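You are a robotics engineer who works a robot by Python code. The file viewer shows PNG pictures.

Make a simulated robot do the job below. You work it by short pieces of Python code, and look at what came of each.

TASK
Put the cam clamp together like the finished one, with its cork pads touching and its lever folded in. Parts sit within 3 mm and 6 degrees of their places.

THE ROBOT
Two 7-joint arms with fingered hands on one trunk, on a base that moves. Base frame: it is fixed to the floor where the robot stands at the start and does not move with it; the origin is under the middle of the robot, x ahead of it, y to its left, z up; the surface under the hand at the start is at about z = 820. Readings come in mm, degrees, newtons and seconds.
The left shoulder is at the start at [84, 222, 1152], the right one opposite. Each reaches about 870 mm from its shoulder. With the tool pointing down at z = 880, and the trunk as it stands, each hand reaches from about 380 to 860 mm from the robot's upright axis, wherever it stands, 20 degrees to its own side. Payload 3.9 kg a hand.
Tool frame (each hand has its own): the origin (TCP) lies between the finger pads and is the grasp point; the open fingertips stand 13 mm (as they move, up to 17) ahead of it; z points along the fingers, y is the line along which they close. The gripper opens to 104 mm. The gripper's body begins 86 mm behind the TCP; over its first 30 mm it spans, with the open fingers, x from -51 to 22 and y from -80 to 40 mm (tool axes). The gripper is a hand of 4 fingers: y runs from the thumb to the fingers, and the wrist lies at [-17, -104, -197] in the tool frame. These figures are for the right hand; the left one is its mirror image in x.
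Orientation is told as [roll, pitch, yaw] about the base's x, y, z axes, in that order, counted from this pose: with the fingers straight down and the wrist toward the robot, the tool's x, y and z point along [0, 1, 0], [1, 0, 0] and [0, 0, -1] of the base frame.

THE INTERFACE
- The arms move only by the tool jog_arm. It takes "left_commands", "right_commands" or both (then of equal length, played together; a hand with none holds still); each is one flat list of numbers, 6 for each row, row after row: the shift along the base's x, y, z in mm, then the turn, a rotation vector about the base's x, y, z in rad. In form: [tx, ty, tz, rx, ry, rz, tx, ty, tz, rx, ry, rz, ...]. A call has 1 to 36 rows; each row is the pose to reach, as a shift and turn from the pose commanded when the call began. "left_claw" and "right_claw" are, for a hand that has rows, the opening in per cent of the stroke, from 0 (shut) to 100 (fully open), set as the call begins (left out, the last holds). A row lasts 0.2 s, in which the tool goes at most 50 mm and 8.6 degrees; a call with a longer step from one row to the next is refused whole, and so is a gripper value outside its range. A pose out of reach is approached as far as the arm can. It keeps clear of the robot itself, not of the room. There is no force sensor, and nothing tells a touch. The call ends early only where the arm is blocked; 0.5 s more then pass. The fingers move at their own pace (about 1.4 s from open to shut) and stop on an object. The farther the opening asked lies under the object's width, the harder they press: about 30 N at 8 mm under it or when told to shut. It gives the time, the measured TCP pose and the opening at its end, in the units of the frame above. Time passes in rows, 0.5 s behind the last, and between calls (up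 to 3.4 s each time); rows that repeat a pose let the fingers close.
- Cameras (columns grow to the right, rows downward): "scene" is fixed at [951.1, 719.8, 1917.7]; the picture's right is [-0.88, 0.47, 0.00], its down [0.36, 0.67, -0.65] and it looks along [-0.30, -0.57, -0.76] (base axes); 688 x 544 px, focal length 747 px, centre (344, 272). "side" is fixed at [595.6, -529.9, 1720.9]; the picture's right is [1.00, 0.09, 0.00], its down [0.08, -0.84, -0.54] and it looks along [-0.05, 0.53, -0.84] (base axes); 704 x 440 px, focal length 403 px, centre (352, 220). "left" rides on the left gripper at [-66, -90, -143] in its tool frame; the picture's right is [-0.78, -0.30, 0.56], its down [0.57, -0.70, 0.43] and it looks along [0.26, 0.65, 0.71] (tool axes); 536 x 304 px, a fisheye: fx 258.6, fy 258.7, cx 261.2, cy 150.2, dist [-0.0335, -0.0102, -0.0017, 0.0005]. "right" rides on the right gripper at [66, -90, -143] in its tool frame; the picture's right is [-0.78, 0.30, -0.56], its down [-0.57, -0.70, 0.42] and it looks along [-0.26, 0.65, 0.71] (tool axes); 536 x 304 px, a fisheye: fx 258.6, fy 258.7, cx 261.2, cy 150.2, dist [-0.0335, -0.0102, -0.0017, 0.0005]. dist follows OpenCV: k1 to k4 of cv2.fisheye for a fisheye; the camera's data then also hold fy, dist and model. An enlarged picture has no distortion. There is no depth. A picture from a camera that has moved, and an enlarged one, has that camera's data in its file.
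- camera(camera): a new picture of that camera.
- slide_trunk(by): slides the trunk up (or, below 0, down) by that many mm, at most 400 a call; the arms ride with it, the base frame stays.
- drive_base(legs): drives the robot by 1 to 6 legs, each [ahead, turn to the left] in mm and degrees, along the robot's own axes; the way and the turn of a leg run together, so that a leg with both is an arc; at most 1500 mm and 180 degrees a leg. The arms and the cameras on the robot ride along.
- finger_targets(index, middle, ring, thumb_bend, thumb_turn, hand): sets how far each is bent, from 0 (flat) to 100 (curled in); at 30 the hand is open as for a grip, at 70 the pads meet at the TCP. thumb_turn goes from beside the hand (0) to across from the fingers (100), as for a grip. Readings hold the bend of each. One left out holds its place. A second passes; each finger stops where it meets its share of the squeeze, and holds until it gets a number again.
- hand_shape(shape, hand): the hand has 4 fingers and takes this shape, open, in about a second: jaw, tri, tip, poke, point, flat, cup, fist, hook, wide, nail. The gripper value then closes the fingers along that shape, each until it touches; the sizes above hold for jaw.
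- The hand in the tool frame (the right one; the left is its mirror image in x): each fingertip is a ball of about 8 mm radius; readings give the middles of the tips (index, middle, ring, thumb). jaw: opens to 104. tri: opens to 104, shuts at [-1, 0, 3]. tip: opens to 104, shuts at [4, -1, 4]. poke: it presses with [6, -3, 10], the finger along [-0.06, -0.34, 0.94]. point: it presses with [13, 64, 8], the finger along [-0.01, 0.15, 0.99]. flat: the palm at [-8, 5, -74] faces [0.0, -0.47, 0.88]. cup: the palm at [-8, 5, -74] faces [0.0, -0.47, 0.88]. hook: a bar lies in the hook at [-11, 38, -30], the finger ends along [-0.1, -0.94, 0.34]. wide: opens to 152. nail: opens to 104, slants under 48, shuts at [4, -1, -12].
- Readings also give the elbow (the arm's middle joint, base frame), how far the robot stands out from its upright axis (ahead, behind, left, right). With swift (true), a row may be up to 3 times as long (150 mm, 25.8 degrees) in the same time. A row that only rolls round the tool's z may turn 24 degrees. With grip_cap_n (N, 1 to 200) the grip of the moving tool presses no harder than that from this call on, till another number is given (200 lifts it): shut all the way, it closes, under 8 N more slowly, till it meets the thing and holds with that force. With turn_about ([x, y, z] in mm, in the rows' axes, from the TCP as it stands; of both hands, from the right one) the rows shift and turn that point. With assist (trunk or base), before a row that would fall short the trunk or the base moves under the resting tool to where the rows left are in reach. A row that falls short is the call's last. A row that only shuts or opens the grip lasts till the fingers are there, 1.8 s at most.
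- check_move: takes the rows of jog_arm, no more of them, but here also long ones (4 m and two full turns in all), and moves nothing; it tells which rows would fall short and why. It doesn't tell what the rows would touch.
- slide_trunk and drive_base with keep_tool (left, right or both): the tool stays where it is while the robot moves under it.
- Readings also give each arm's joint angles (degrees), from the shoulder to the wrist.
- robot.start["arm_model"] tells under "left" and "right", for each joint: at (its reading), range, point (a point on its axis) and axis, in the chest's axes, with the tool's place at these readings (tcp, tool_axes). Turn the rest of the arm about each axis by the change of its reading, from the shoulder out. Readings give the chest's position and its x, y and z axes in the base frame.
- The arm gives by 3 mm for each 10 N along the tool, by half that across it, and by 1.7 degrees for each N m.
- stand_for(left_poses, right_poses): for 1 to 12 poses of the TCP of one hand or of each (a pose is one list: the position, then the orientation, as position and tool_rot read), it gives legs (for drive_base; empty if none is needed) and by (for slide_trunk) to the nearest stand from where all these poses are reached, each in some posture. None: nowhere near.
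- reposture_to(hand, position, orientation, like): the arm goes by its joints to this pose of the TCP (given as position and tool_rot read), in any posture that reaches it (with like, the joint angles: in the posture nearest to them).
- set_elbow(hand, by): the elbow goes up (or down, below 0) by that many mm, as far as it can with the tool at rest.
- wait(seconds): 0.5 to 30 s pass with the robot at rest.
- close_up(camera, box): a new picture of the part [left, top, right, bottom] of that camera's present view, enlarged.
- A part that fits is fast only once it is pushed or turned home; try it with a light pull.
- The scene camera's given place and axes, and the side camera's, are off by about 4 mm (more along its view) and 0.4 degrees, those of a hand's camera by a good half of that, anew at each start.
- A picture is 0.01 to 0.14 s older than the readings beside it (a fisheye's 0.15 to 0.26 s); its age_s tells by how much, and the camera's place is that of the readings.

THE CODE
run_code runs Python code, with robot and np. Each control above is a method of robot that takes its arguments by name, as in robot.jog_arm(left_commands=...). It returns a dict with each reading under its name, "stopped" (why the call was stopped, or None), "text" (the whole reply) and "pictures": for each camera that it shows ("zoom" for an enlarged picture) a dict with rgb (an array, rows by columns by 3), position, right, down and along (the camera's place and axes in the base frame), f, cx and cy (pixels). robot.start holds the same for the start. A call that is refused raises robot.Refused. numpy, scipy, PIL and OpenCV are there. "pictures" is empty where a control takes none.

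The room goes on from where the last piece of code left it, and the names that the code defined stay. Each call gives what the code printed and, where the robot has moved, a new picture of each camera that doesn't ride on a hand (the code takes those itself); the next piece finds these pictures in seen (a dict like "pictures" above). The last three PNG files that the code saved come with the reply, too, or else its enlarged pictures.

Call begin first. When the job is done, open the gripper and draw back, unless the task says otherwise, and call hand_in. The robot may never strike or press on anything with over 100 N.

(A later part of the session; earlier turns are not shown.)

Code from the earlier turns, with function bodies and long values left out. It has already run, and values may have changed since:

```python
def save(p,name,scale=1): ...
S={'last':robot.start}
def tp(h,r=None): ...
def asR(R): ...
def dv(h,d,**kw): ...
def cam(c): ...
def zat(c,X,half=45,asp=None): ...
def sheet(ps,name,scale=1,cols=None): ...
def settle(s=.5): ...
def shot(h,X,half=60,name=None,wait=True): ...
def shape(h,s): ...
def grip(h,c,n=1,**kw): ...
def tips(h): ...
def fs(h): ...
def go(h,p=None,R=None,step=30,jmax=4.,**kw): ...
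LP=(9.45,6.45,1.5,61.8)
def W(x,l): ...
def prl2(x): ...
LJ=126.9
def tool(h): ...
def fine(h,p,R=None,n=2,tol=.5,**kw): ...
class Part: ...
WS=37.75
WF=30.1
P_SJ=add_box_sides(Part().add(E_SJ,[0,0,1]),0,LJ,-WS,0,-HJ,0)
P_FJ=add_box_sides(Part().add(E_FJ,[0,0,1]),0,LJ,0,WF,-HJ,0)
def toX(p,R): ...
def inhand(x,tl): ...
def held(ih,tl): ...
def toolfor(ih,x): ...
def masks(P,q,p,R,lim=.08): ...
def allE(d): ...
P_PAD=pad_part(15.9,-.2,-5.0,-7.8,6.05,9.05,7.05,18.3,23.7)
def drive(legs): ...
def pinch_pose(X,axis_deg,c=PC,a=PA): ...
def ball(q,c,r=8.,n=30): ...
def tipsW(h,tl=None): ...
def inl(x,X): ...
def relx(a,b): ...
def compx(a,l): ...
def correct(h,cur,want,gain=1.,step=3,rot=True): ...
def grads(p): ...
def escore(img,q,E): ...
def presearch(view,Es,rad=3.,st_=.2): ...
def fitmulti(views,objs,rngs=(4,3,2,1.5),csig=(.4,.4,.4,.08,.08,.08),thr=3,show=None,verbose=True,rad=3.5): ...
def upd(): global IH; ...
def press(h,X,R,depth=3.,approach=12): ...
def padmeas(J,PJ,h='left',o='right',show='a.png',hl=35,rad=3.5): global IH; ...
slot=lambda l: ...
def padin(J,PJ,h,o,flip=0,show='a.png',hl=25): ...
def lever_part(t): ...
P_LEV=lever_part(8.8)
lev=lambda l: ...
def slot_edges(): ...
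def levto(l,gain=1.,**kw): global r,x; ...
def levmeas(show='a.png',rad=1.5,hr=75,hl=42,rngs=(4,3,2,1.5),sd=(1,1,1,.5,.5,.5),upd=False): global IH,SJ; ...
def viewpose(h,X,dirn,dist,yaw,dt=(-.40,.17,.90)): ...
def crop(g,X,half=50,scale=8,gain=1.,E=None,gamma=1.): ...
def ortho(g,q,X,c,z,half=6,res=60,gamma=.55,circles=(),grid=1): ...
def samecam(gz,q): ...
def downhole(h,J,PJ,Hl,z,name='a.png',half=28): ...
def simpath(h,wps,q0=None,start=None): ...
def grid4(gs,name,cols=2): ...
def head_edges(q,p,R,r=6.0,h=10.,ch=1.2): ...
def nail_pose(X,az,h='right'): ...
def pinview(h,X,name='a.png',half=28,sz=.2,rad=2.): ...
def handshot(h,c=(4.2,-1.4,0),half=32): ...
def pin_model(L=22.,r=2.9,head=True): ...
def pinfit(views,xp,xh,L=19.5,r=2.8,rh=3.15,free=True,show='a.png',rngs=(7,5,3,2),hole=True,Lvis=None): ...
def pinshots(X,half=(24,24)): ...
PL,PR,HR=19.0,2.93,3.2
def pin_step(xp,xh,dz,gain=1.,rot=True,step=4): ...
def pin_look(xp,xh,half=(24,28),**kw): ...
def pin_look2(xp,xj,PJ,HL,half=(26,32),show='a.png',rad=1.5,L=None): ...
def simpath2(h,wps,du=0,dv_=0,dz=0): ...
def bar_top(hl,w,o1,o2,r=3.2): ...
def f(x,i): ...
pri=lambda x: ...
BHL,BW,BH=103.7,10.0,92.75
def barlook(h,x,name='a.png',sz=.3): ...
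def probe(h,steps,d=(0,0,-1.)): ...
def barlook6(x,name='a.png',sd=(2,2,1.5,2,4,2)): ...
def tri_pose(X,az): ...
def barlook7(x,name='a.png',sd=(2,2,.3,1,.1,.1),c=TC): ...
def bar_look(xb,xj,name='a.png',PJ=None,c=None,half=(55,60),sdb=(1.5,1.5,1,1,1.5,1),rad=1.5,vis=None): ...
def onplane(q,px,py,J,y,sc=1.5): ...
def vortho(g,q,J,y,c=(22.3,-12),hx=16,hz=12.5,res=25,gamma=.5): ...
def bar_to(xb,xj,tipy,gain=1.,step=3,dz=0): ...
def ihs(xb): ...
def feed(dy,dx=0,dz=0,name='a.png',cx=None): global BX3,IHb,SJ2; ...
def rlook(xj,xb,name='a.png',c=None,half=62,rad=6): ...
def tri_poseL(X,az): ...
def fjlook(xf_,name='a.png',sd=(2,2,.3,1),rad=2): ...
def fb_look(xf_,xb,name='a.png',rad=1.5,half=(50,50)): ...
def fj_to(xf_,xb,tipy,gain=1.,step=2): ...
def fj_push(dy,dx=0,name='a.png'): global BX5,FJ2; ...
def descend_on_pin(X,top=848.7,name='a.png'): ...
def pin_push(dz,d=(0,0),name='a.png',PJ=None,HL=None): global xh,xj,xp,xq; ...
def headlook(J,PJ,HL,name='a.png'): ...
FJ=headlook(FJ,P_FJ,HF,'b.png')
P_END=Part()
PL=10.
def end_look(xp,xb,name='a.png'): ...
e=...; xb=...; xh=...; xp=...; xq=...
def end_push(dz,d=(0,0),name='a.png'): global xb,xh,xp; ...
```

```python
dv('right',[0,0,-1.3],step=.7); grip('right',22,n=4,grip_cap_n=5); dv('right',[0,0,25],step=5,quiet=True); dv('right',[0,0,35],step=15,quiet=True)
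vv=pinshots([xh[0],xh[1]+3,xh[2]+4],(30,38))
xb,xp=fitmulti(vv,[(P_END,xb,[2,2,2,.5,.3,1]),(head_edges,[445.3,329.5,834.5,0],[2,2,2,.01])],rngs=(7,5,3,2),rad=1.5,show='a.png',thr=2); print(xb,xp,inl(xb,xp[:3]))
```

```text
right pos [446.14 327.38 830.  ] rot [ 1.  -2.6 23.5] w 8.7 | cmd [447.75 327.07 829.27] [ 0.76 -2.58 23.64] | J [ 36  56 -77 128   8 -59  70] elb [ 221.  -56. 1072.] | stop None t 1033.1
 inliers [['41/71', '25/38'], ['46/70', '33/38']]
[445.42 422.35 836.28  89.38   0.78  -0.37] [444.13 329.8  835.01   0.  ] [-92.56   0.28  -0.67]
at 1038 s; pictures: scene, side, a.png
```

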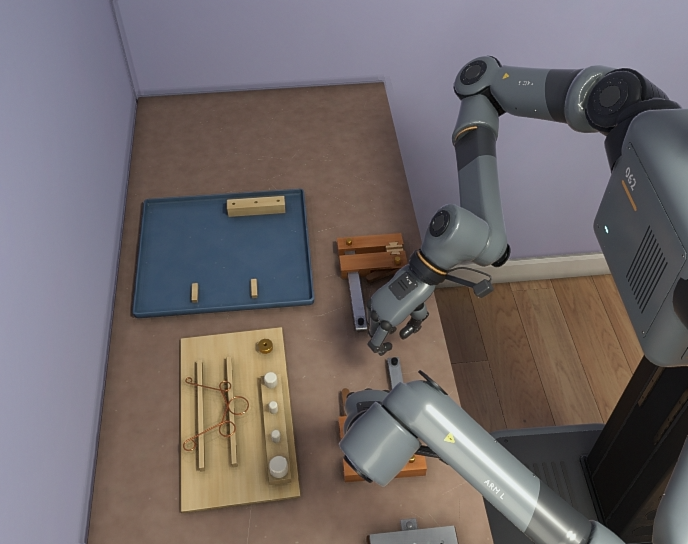

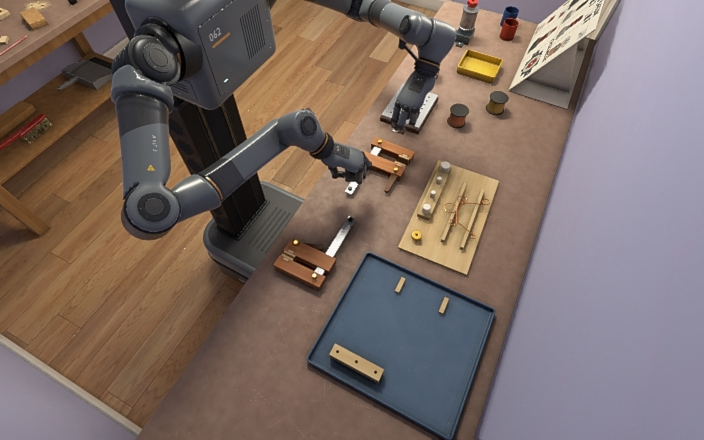

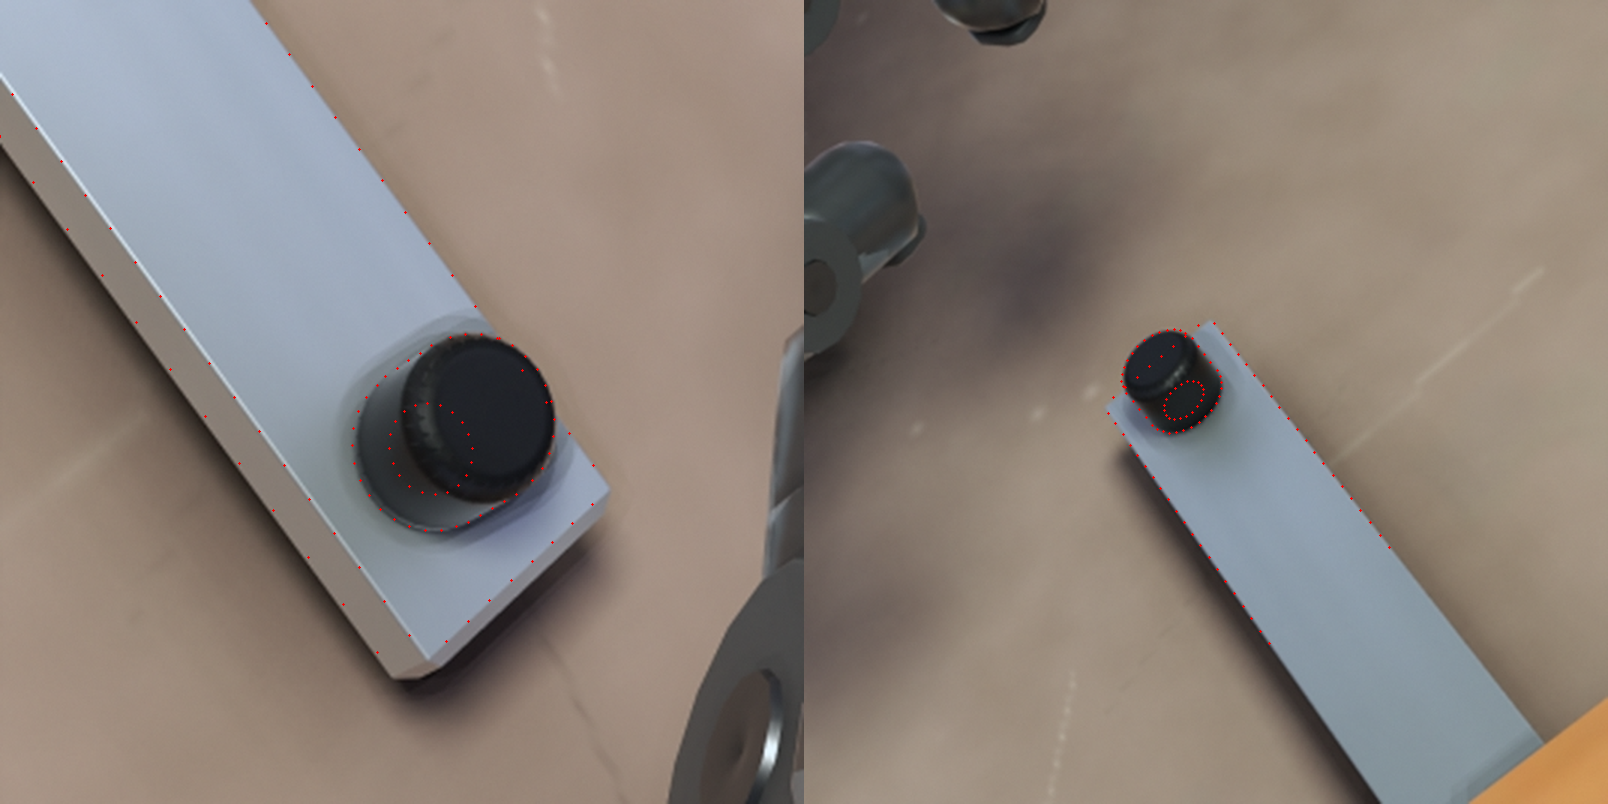

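```python
print('LP',LP if not callable(LP) else 'fn'); print('LJ',LJ,'WS',WS,'WF',WF)
for nm,P in (('LEV',P_LEV),('PAD',P_PAD)): print(nm,[(len(E),E[:,:3].min(0).round(1).tolist(),E[:,:3].max(0).round(1).tolist()) for E,n in P.L])
go('left',(600,620,960),[0,0,-92]); go('right',(520,380,950),[0,0,25]); shape('right','point'); S['last']=robot.wait(seconds=1); fs('right')
SJ=compx(FJ,[0,-30.2,0,0,0,0])[:4]
def both_look(name='a.png',rad=3):
    global SJ,FJ
    c=W(FJ,[65,-18,-5]); settle(); vv=[shot('right',c,85,wait=False),shot('left',c,85,wait=False)]; S['vv']=vv
    SJ,FJ=fitmulti(vv,[(P_SJ,SJ,[3,3,.3,1.5]),(P_FJ,FJ,[3,3,.3,1.5])],rngs=(7,5,3,2),rad=rad,thr=2,show=name)
    print('SJ',SJ,'FJ',FJ,'rel',relx(FJ,SJ)[:4],'gap at x=22,100,124:',[round(-inl(FJ,W(SJ,[x,0,0]))[1],2) for x in (22,100,124)])
both_look()
```

```text
LP (9.45, 6.45, 1.5, 61.8)
LJ 126.9 WS 37.75 WF 30.1
LEV [(82, [-7.9, -9.4, 0.0], [68.2, 9.4, 0.0]), (1, [1.1, 9.4, -8.8], [1.1, 9.4, -8.8]), (1, [-1.1, 9.1, -8.8], [-1.1, 9.1, -8.8]), (1, [-3.1, 8.3, -8.8], [-3.1, 8.3, -8.8]), (1, [-4.9, 6.9, -8.8], [-4.9, 6.9, -8.8]), (1, [-6.4, 5.3, -8.8], [-6.4, 5.3, -8.8]), (1, [-7.4, 3.3, -8.8], [-7.4, 3.3, -8.8]), (1, [-7.9, 1.1, -8.8], [-7.9, 1.1, -8.8]), (1, [-7.9, -1.1, -8.8], [-7.9, -1.1, -8.8]), (1, [-7.4, -3.3, -8.8], [-7.4, -3.3, -8.8]), (1, [-6.4, -5.3, -8.8], [-6.4, -5.3, -8.8]), (1, [-4.9, -6.9, -8.8], [-4.9, -6.9, -8.8]), (1, [-3.1, -8.3, -8.8], [-3.1, -8.3, -8.8]), (1, [-1.1, -9.1, -8.8], [-1.1, -9.1, -8.8]), (1, [1.1, -9.4, -8.8], [1.1, -9.4, -8.8]), (1, [62.7, -6.4, -8.8], [62.7, -6.4, -8.8]), (1, [64.3, -5.9, -8.8], [64.3, -5.9, -8.8]), (1, [65.7, -5.1, -8.8], [65.7, -5.1, -8.8]), (1, [66.9, -3.9, -8.8], [66.9, -3.9, -8.8]), (1, [67.8, -2.5, -8.8], [67.8, -2.5, -8.8]), (1, [68.2, -0.8, -8.8], [68.2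, -0.8, -8.8]), (1, [68.2, 0.8, -8.8], [68.2, 0.8, -8.8]), (1, [67.8, 2.5, -8.8], [67.8, 2.5, -8.8]), (1, [66.9, 3.9, -8.8], [66.9, 3.9, -8.8]), (1, [65.7, 5.1, -8.8], [65.7, 5.1, -8.8]), (1, [64.3, 5.9, -8.8], [64.3, 5.9, -8.8]), (1, [62.7, 6.4, -8.8], [62.7, 6.4, -8.8]), (1, [5.6, 9.3, -8.8], [5.6, 9.3, -8.8]), (1, [8.4, 9.1, -8.8], [8.4, 9.1, -8.8]), (1, [11.2, 9.0, -8.8], [11.2, 9.0, -8.8]), (1, [13.9, 8.8, -8.8], [13.9, 8.8, -8.8]), (1, [16.7, 8.7, -8.8], [16.7, 8.7, -8.8]), (1, [19.5, 8.6, -8.8], [19.5, 8.6, -8.8]), (1, [22.3, 8.4, -8.8], [22.3, 8.4, -8.8]), (1, [25.1, 8.3, -8.8], [25.1, 8.3, -8.8]), (1, [27.9, 8.1, -8.8], [27.9, 8.1, -8.8]), (1, [30.7, 8.0, -8.8], [30.7, 8.0, -8.8]), (1, [33.4, 7.9, -8.8], [33.4, 7.9, -8.8]), (1, [36.2, 7.7, -8.8], [36.2, 7.7, -8.8]), (1, [39.0, 7.6, -8.8], [39.0, 7.6, -8.8]), (1, [41.8, 7.5, -8.8], [41.8, 7.5, -8.8]), (1, [44.6, 7.3, -8.8], [44.6, 7.3, -8.8]), (1, [47.4, 7.2, -8.8], [47.4, 7.2, -8.8]), (1, [50.2, 7.0, -8.8], [50.2, 7.0, -8.8]), (1, [52.9, 6.9, -8.8], [52.9, 6.9, -8.8]), (1, [55.7, 6.8, -8.8], [55.7, 6.8, -8.8]), (1, [58.5, 6.6, -8.8], [58.5, 6.6, -8.8]), (1, [5.6, -9.3, -8.8], [5.6, -9.3, -8.8]), (1, [8.4, -9.1, -8.8], [8.4, -9.1, -8.8]), (1, [11.2, -9.0, -8.8], [11.2, -9.0, -8.8]), (1, [13.9, -8.8, -8.8], [13.9, -8.8, -8.8]), (1, [16.7, -8.7, -8.8], [16.7, -8.7, -8.8]), (1, [19.5, -8.6, -8.8], [19.5, -8.6, -8.8]), (1, [22.3, -8.4, -8.8], [22.3, -8.4, -8.8]), (1, [25.1, -8.3, -8.8], [25.1, -8.3, -8.8]), (1, [27.9, -8.1, -8.8], [27.9, -8.1, -8.8]), (1, [30.7, -8.0, -8.8], [30.7, -8.0, -8.8]), (1, [33.4, -7.9, -8.8], [33.4, -7.9, -8.8]), (1, [36.2, -7.7, -8.8], [36.2, -7.7, -8.8]), (1, [39.0, -7.6, -8.8], [39.0, -7.6, -8.8]), (1, [41.8, -7.5, -8.8], [41.8, -7.5, -8.8]), (1, [44.6, -7.3, -8.8], [44.6, -7.3, -8.8]),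 (1, [47.4, -7.2, -8.8], [47.4, -7.2, -8.8]), (1, [50.2, -7.0, -8.8], [50.2, -7.0, -8.8]), (1, [52.9, -6.9, -8.8], [52.9, -6.9, -8.8]), (1, [55.7, -6.8, -8.8], [55.7, -6.8, -8.8]), (1, [58.5, -6.6, -8.8], [58.5, -6.6, -8.8])]
PAD [(12, [-14.0, -5.0, 0.0], [14.0, -5.0, 0.0]), (4, [15.9, -4.0, 0.0], [15.9, -1.2, 0.0]), (5, [8.8, -0.2, 0.0], [14.6, -0.2, 0.0]), (5, [6.8, 1.8, 0.0], [8.6, 6.0, 0.0]), (10, [15.9, -0.2, -21.3], [15.9, -0.2, -2.4]), (10, [15.9, -5.0, -21.3], [15.9, -5.0, -2.4]), (4, [15.9, -5.5, -23.7], [15.9, -1.5, -23.7]), (10, [9.0, 7.0, -15.6], [9.0, 7.0, -1.8]), (3, [11.2, -0.2, -23.7], [14.7, -0.2, -23.7]), (4, [-15.9, -4.0, 0.0], [-15.9, -1.2, 0.0]), (5, [-14.6, -0.2, 0.0], [-8.8, -0.2, 0.0]), (5, [-8.6, 1.8, 0.0], [-6.8, 6.0, 0.0]), (10, [-15.9, -0.2, -21.3], [-15.9, -0.2, -2.4]), (10, [-15.9, -5.0, -21.3], [-15.9, -5.0, -2.4]), (4, [-15.9, -5.5, -23.7], [-15.9, -1.5, -23.7]), (10, [-9.0, 7.0, -15.6], [-9.0, 7.0, -1.8]), (3, [-14.7, -0.2, -23.7], [-11.2, -0.2, -23.7]), (10, [-7.2, 7.0, 0.0], [7.2, 7.0, 0.0]), (8, [-6.3, 7.0, -18.3], [6.3, 7.0, -18.3]), (12, [-12.7, -7.5, -23.4], [12.7, -7.5, -23.4])]
left pos [599.55 619.54 959.9 ] rot [ -0.1  -0.3 -92. ] w 36.9 | cmd [600. 620. 960.] [  0.   0. -92.] | J [ 40  51 -20  85  95 -93 -62] elb [ 280.  790. 1095.] | stop None t 1039.9
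right pos [520.65 380.52 953.  ] rot [ 0.2 -0.2 25. ] w 22.6 | cmd [520. 380. 950.] [ 0.  0. 25.] | J [ 57  48 -68 123  37 -71  63] elb [ 308.   -8. 1126.] | stop None t 1041.6
right point w 0.0 bend [29.0, 100.0, 100.0, 100.0, 88.0] tips [[12.6, 63.3, 0.1], [-10.7, -6.9, -56.1], [-30.0, -10.3, -61.4], [17.3, 30.0, -26.5]]
 inliers [['115/174', '131/174'], ['132/174', '149/174']]
SJ [422.75 466.79 844.71   0.1 ] FJ [423.16 502.3  844.77  -0.65] rel [ -0.01 -35.51  -0.06   0.75] gap at x=22,100,124: [np.float64(35.22), np.float64(34.19), np.float64(33.87)]
at 1045 s; pictures: scene, side, a.png
```

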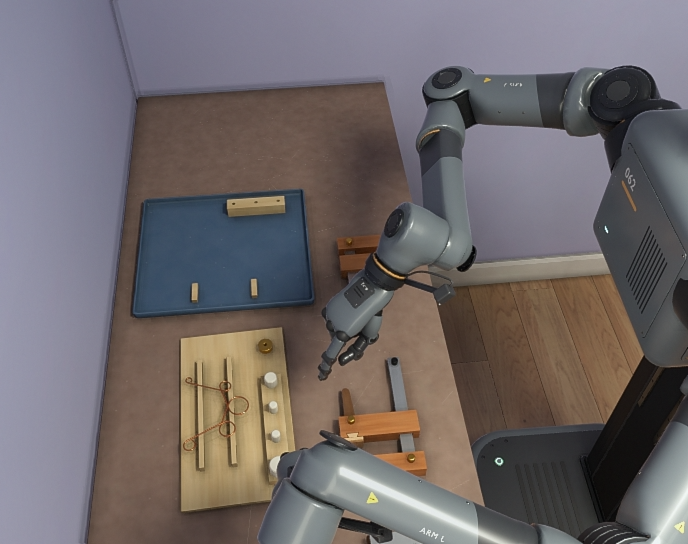

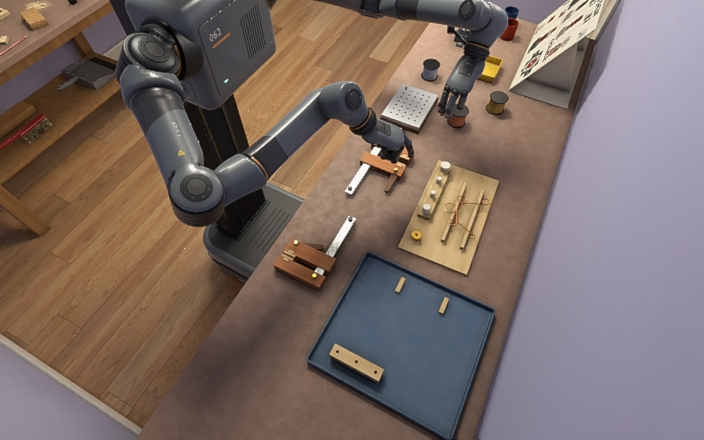

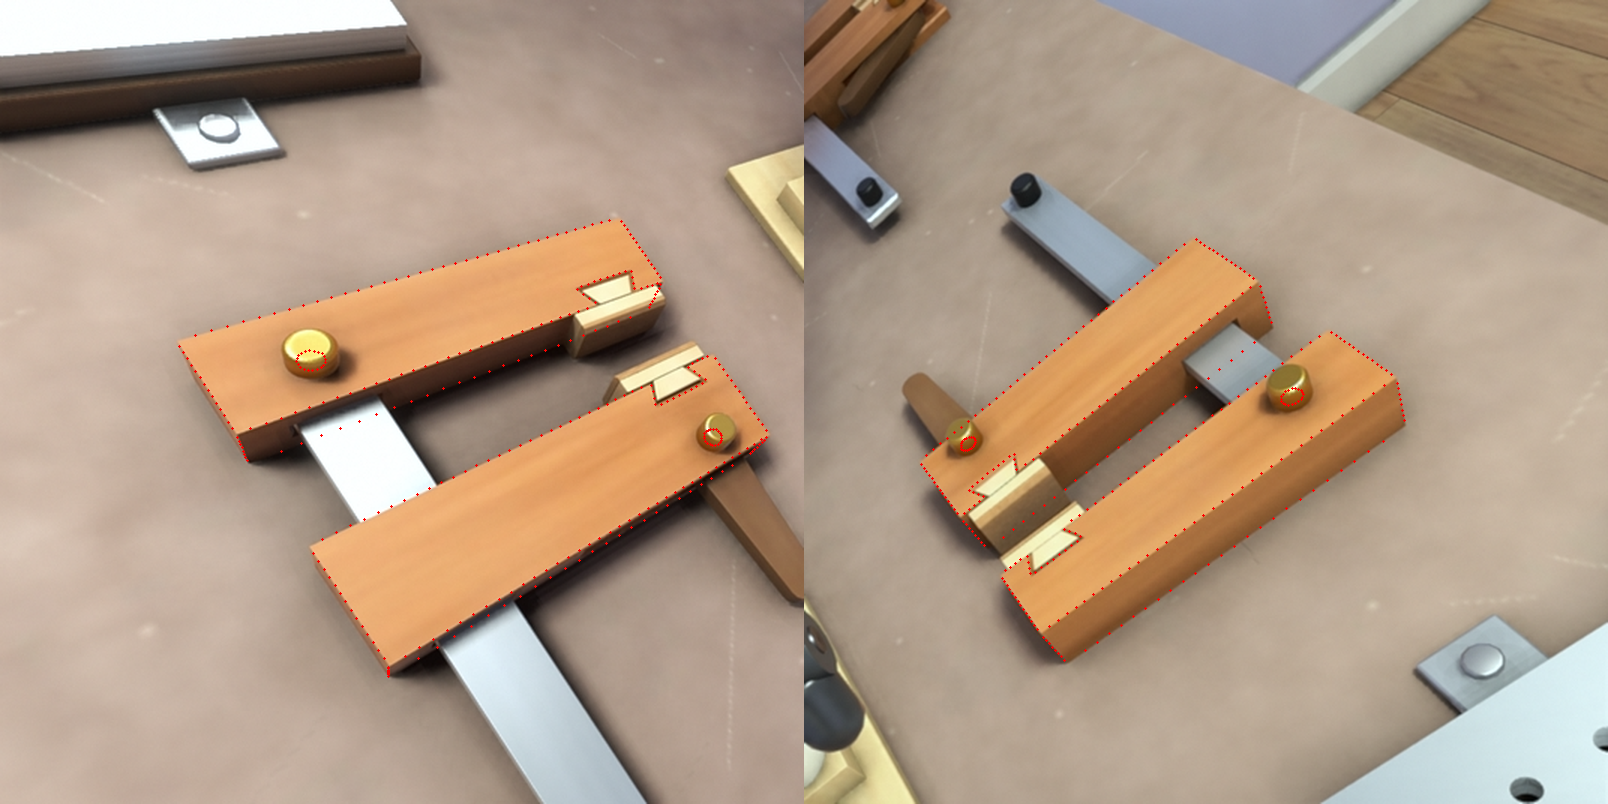

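```python
shape('left','point'); S['last']=robot.wait(seconds=1); tiL=tips('left')[0]; tiR=tips('right')[0]; print(tiL,tiR)
Rl=asR([0,0,-90.6]); Rr=asR([0,0,20])
pl=W(FJ,[30,30.1+17,-9])-Rl@tiL; pr=W(SJ,[44.5,-37.75-15,-9])-Rr@tiR; print(pl,pr)
simpath('left',[(pl+[0,0,80],Rl),(pl,Rl)]); simpath('right',[(pr+[0,0,80],Rr),(pr,Rr),(pr+[0,26,0],Rr)])
```

```text
[-12.8  63.    0.2] [12.6 63.3  0.1]
[467.16 611.92 835.97] [412.17 380.63 835.81]
[467.16 611.92 915.97] [  0.    0.  -90.6] q [ 11.  61. -10. 118.  95. -83. -54.] min|q6| 83.0 err 0.0 elb [ 159.  845. 1070.]
[467.16 611.92 835.97] [  0.    0.  -90.6] q [  9.  56. -17. 112.  88. -77. -61.] min|q6| 77.0 err 0.0 elb [ 152.  832. 1045.]
[412.17 380.63 915.81] [ 0.  0. 20.] q [ 48.  48. -77. 138.  19. -82.  78.] min|q6| 71.0 err 0.0 elb [ 281.  -17. 1087.]
[412.17 380.63 835.81] [ 0.  0. 20.] q [ 43.  46. -85. 128.   8. -74.  80.] min|q6| 74.0 err 0.0 elb [ 263.  -14. 1059.]
[412.17 406.63 835.81] [ 0.  0. 20.] q [ 44.  40. -85. 125.   9. -76.  81.] min|q6| 74.0 err 0.0 elb [ 275.   10. 1049.]
at 1047 s; pictures: scene, side
```

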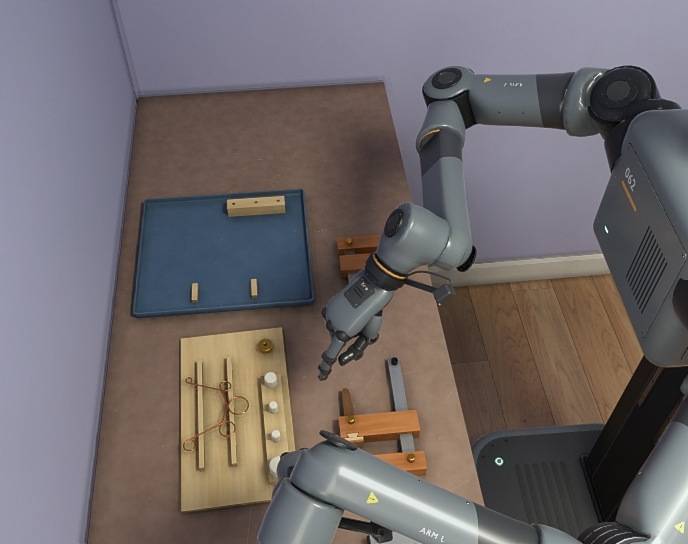

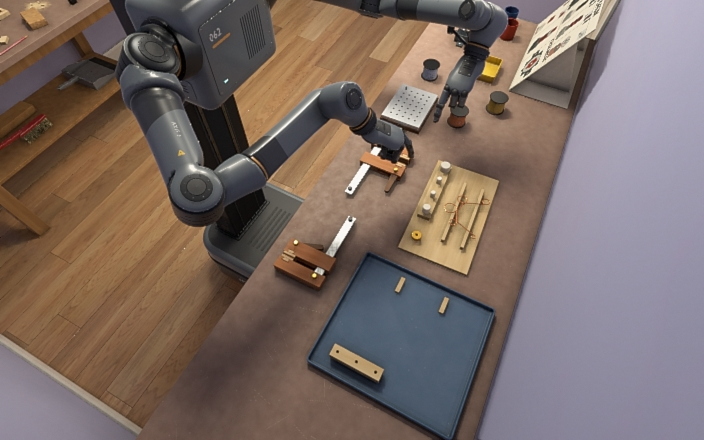

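```python
go('left',pl+[0,0,80],Rl); fine('left',pl+[0,0,28],Rl,step=12); dv('left',[0,0,-28],step=5,quiet=True); settle(); e=inl(FJ,tipsW('left')[0]); print('L tip in FJ',e)
dv('left',[30-e[0],30.1+11.5-e[1],0],step=1.5,quiet=True); settle(); print('L tip in FJ',inl(FJ,tipsW('left')[0]))
go('right',pr+[0,0,80],Rr); fine('right',pr+[0,0,28],Rr,step=12); dv('right',[0,0,-28],step=5,quiet=True); settle(); print('R tip in SJ',inl(SJ,tipsW('right')[0]))
both_look()
```

```text
left pos [465.25 611.8  916.4 ] rot [  0.2  -0.1 -90.8] w 0.1 | cmd [467.16 611.92 915.97] [  0.    0.  -90.6] | J [ 11  61 -10 118  96 -82 -54] elb [ 157.  847. 1068.] | stop None t 1050.0
left at [466.68 610.7  863.75] [  0.    -0.17 -90.88] want [467.16 611.92 863.97]
L tip in FJ [ 29.41  46.17 -10.75]
L tip in FJ [29.49 42.   -9.79]
right pos [410.23 380.42 917.3 ] rot [ 0.3 -0.1 20.2] w 0.0 | cmd [412.17 380.63 915.81] [ 0.  0. 20.] | J [ 48  48 -77 138  19 -82  78] elb [ 280.  -18. 1088.] | stop None t 1057.8
right at [411.57 379.33 863.53] [ 0.17 -0.16 20.26] want [412.17 380.63 863.81]
R tip in SJ [ 42.06 -52.82 -10.08]
 inliers [['122/168', '147/192'], ['77/174', '82/192']]
SJ [423.07 467.41 844.61   0.08] FJ [423.41 502.99 844.73  -0.65] rel [  0.06 -35.59  -0.12   0.73] gap at x=22,100,124: [np.float64(35.31), np.float64(34.32), np.float64(34.01)]
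at 1063 s; pictures: scene, side, a.png
```

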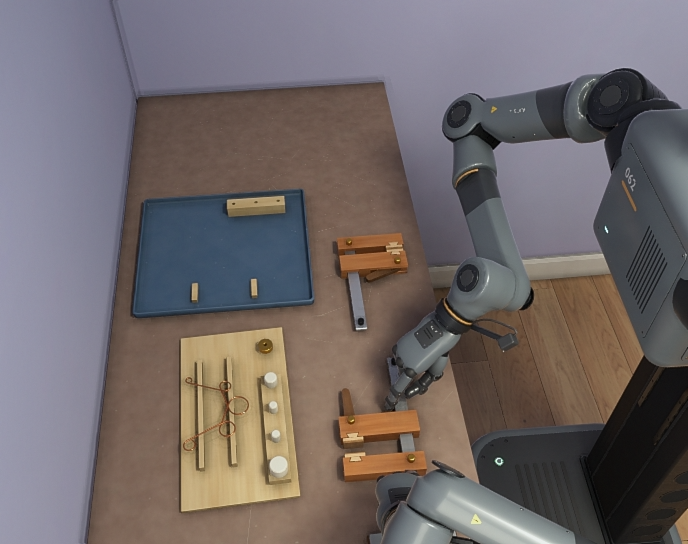

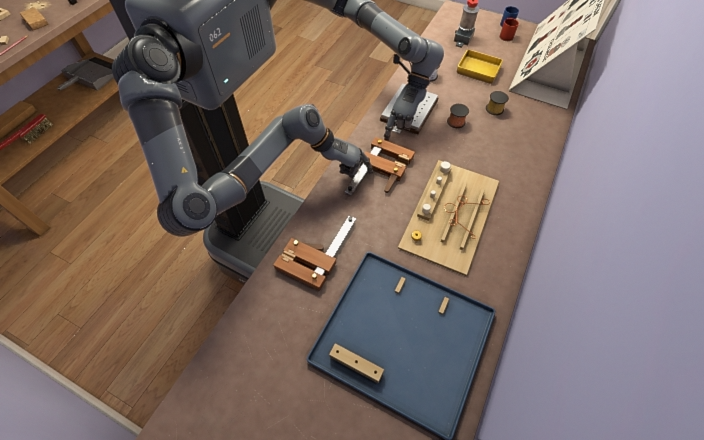

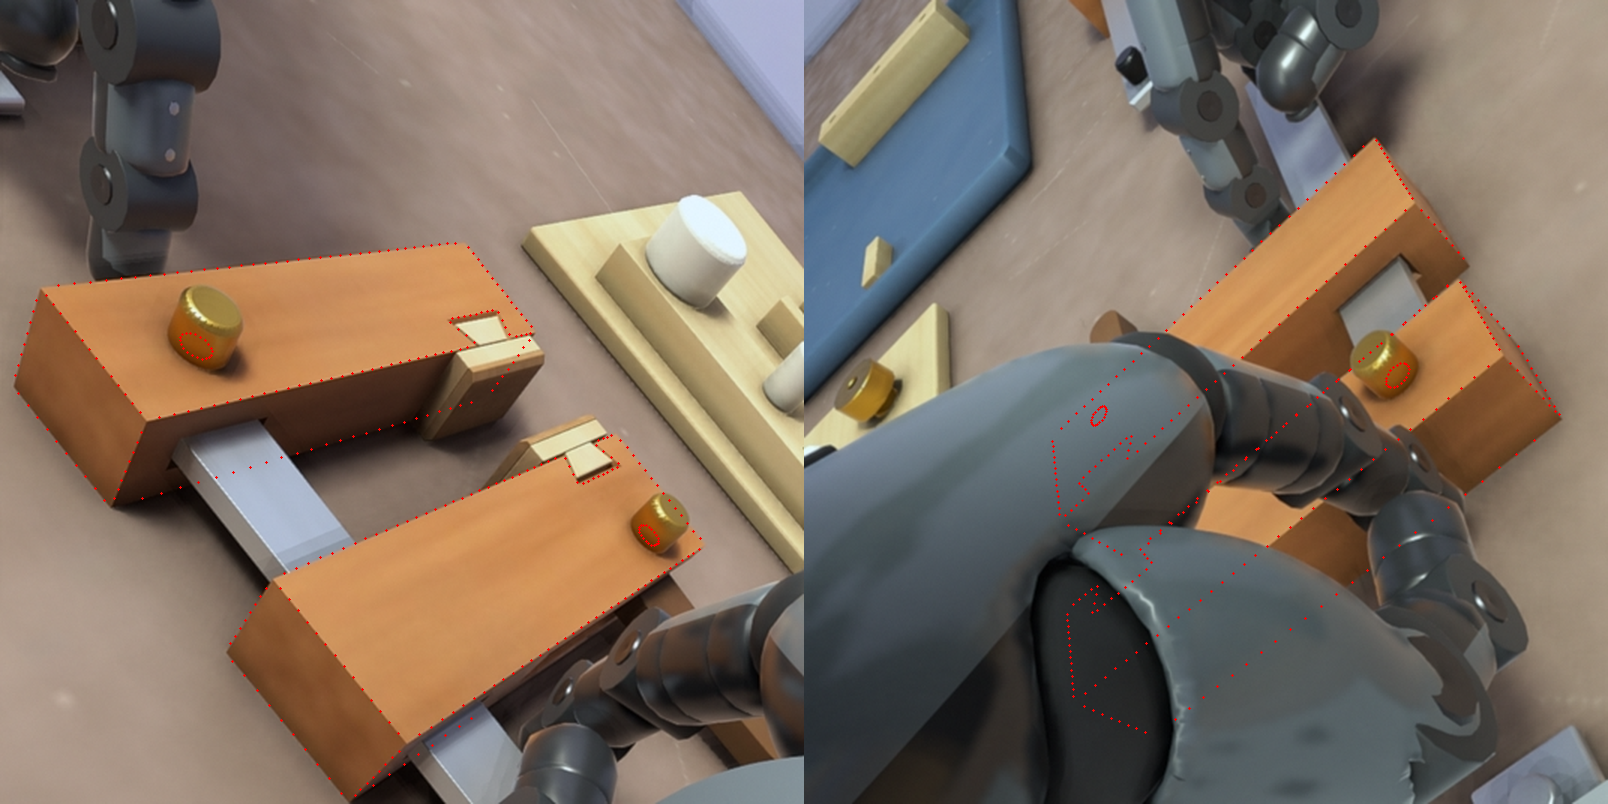

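```python
def close_step(dy,dx=0,name='a.png',exp=None):
    global SJ
    dv('right',[dx,dy,0],step=1.5,quiet=True); settle(); t=inl(SJ,tipsW('right')[0]); fs('right')
    SJ=compx(SJ,[0,max(0,t[1]+37.75+8.3),0,0,0,0])[:4]
    both_look(name,rad=4); print('R tip in SJ',inl(SJ,tipsW('right')[0]),'L tip in FJ',inl(FJ,tipsW('left')[0]))
close_step(20,1.5)
```

```text
right point w 0.1 bend [29.0, 100.0, 100.0, 100.0, 88.0] tips [[12.6, 63.3, 0.1], [-10.7, -6.9, -56.1], [-30.0, -10.3, -61.4], [17.3, 30.0, -26.5]]
 inliers [['111/160', '143/188'], ['78/174', '78/192']]
SJ [424.61 478.86 844.49  -0.23] FJ [424.47 507.88 844.52  -2.11] rel [  1.22 -29.    -0.03   1.88] gap at x=22,100,124: [np.float64(28.28), np.float64(25.71), np.float64(24.93)]
R tip in SJ [ 43.87 -45.28 -10.19] L tip in FJ [27.65 37.22 -9.75]
at 1067 s; pictures: scene, side, a.png
```

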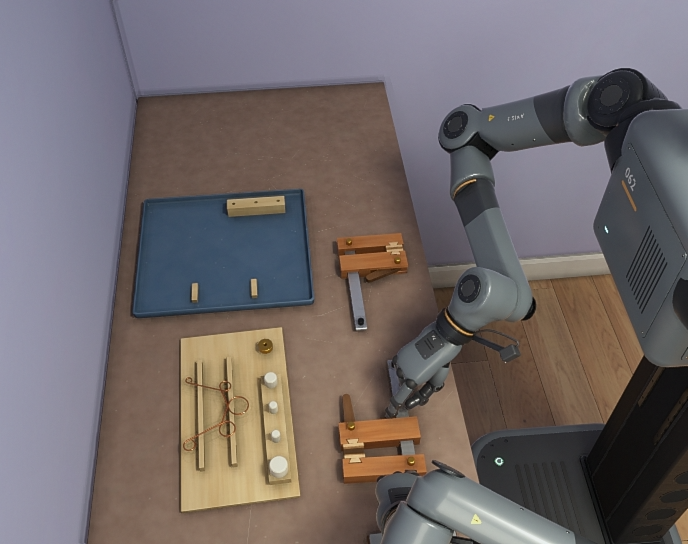

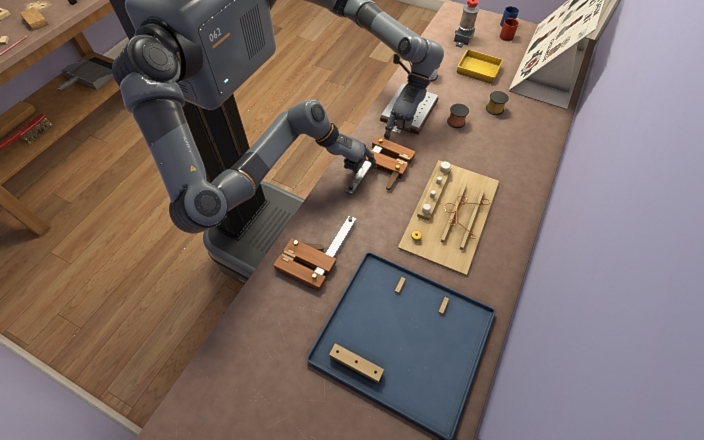

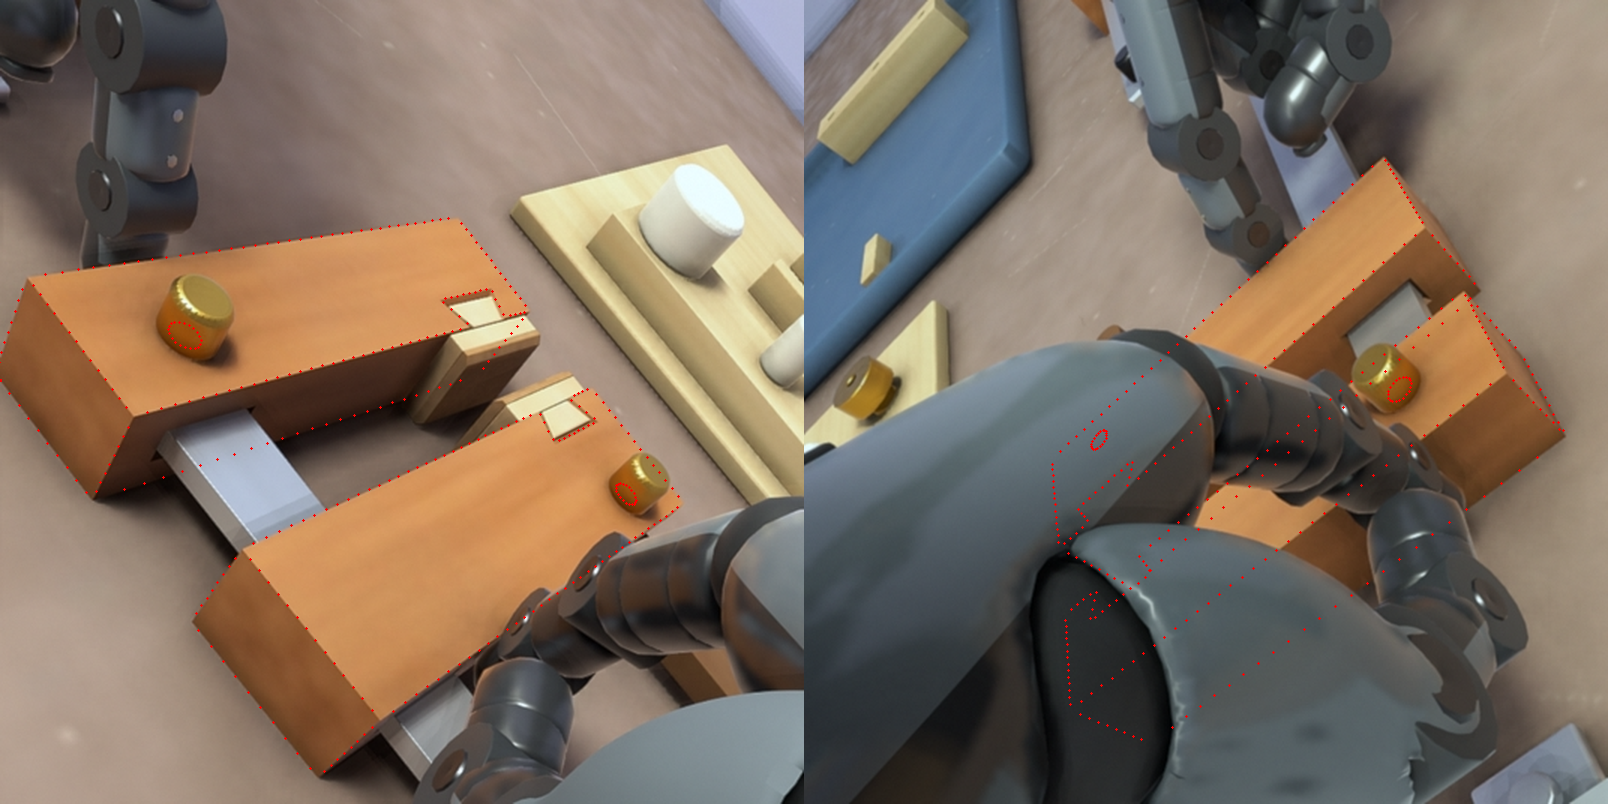

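```python
close_step(9,0); fs('left'); g=shot('right',W(FJ,[111,-8,-4]),28,wait=False); save(g,'b.png',1.4)
```

```text
right point w 95.9 bend [30.0, 100.0, 100.0, 100.0, 88.0] tips [[12.6, 61.4, -0.2], [-10.7, -6.9, -56.1], [-30.0, -10.3, -61.4], [17.3, 30.0, -26.5]]
 inliers [['112/160', '151/186'], ['93/192', '79/192']]
SJ [423.72 485.93 844.36  -0.02] FJ [424.07 507.52 844.42  -2.47] rel [  0.58 -21.59  -0.06   2.46] gap at x=22,100,124: [np.float64(20.64), np.float64(17.3), np.float64(16.27)]
R tip in SJ [ 41.29 -44.86  -9.15] L tip in FJ [27.67 38.37 -9.79]
left point w 95.8 bend [30.0, 100.0, 100.0, 100.0, 87.0] tips [[-12.9, 62.5, 0.3], [11.3, -7.3, -56.2], [30.6, -10.1, -61.2], [-18.2, 30.2, -25.0]]
at 1070 s; pictures: scene, side, a.png, b.png
```

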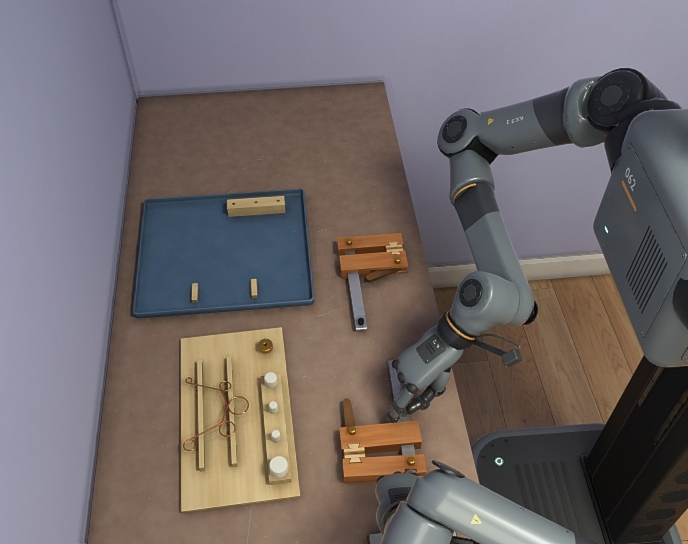

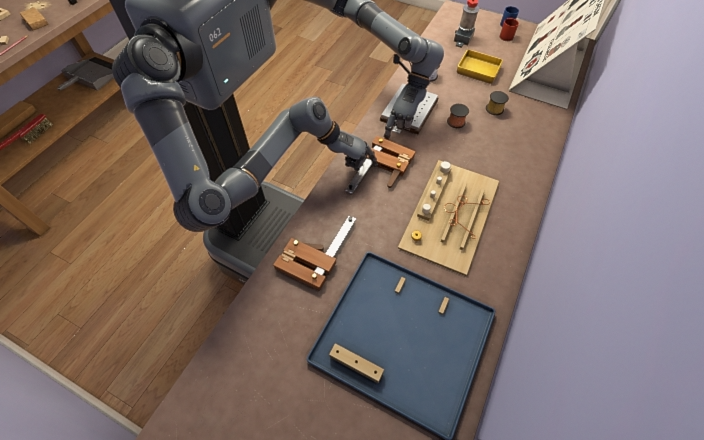

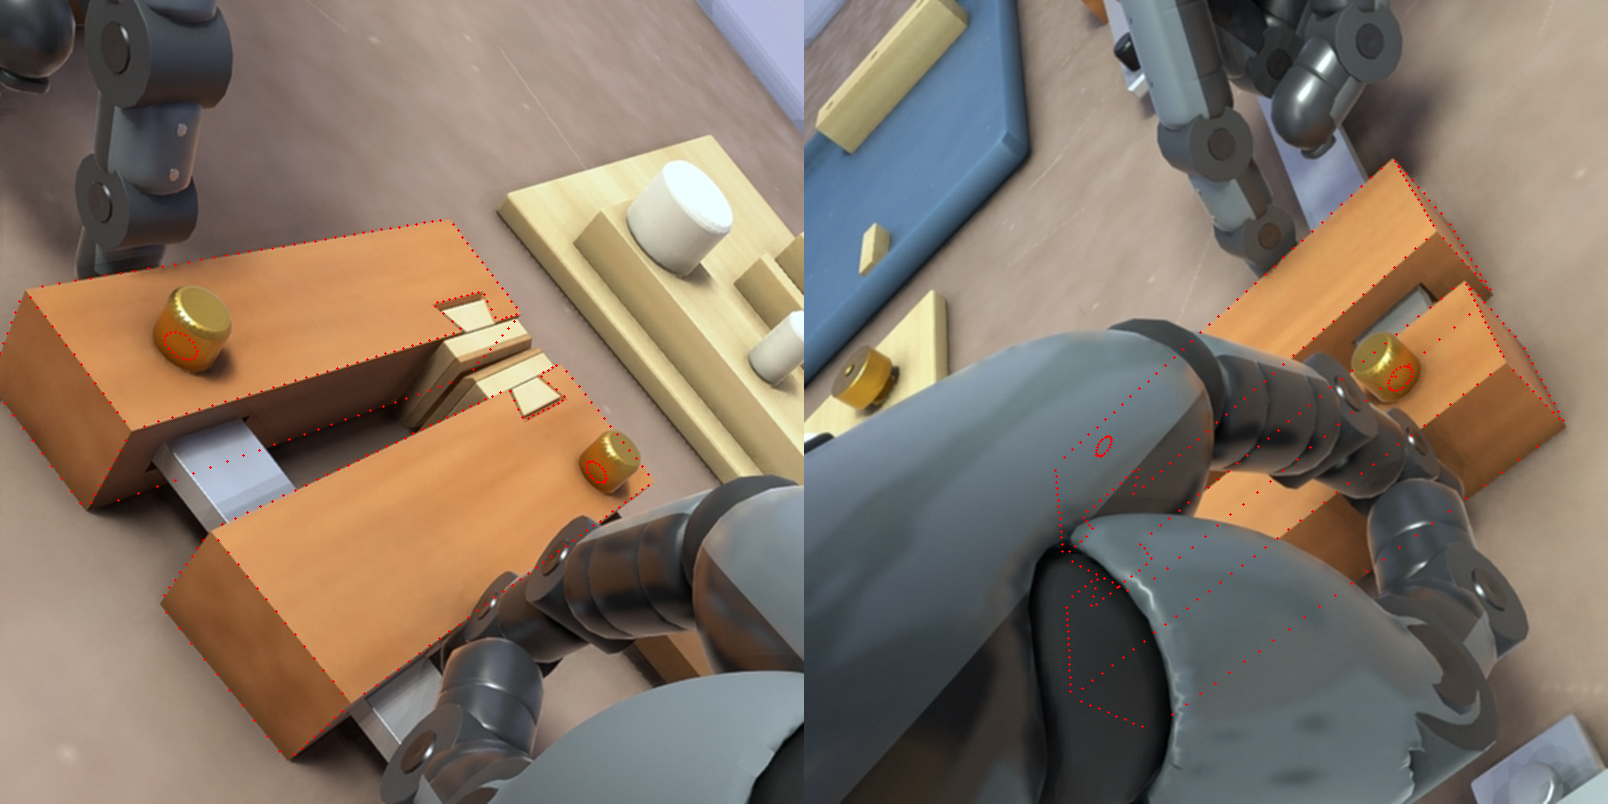

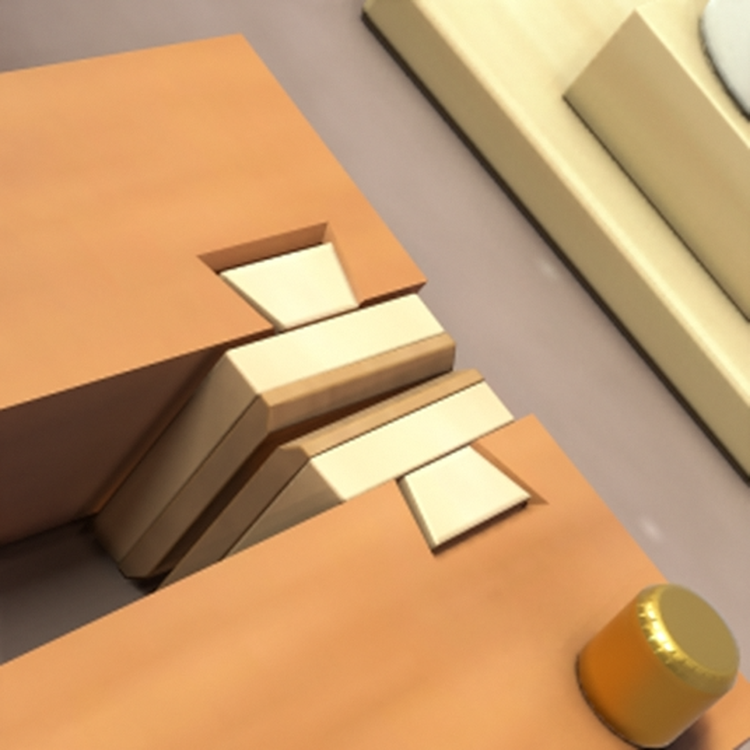

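```python
import inspect
print(SJ,FJ)
print(tp('left'),tp('right'))
```

```text
[423.72 485.93 844.36  -0.02] [424.07 507.52 844.42  -2.47]
(array([467.51, 607.86, 834.4 ]), array([[ 1.  , -0.02, -0.  ],
       [-0.02, -1.  , -0.  ],
       [ 0.  ,  0.  , -1.  ]])) (array([412.68, 407.9 , 835.4 ]), array([[-0.35,  0.94,  0.  ],
       [ 0.94,  0.35,  0.  ],
       [ 0.  ,  0.  , -1.  ]]))
at 1070 s; pictures: none, as the robot has not moved
```

```python
g1=shot('right',W(FJ,[111,-8,-4]),28); g2=shot('left',W(FJ,[111,-8,-4]),28)
g3=zat('side',[470,470,835],70); g4=zat('side',[452,110,835],70)
sheet([g1,g2,g3,g4],'a.png',1,2)
g5=zat('scene',[470,470,835],70); g6=zat('scene',[452,110,835],70)
sheet([g5,g6],'b.png',1,2)
sheet([cam('left'),cam('right')],'c.png',1.5,2)
```

```text
at 1071 s; pictures: scene, side, a.png, b.png, c.png
```

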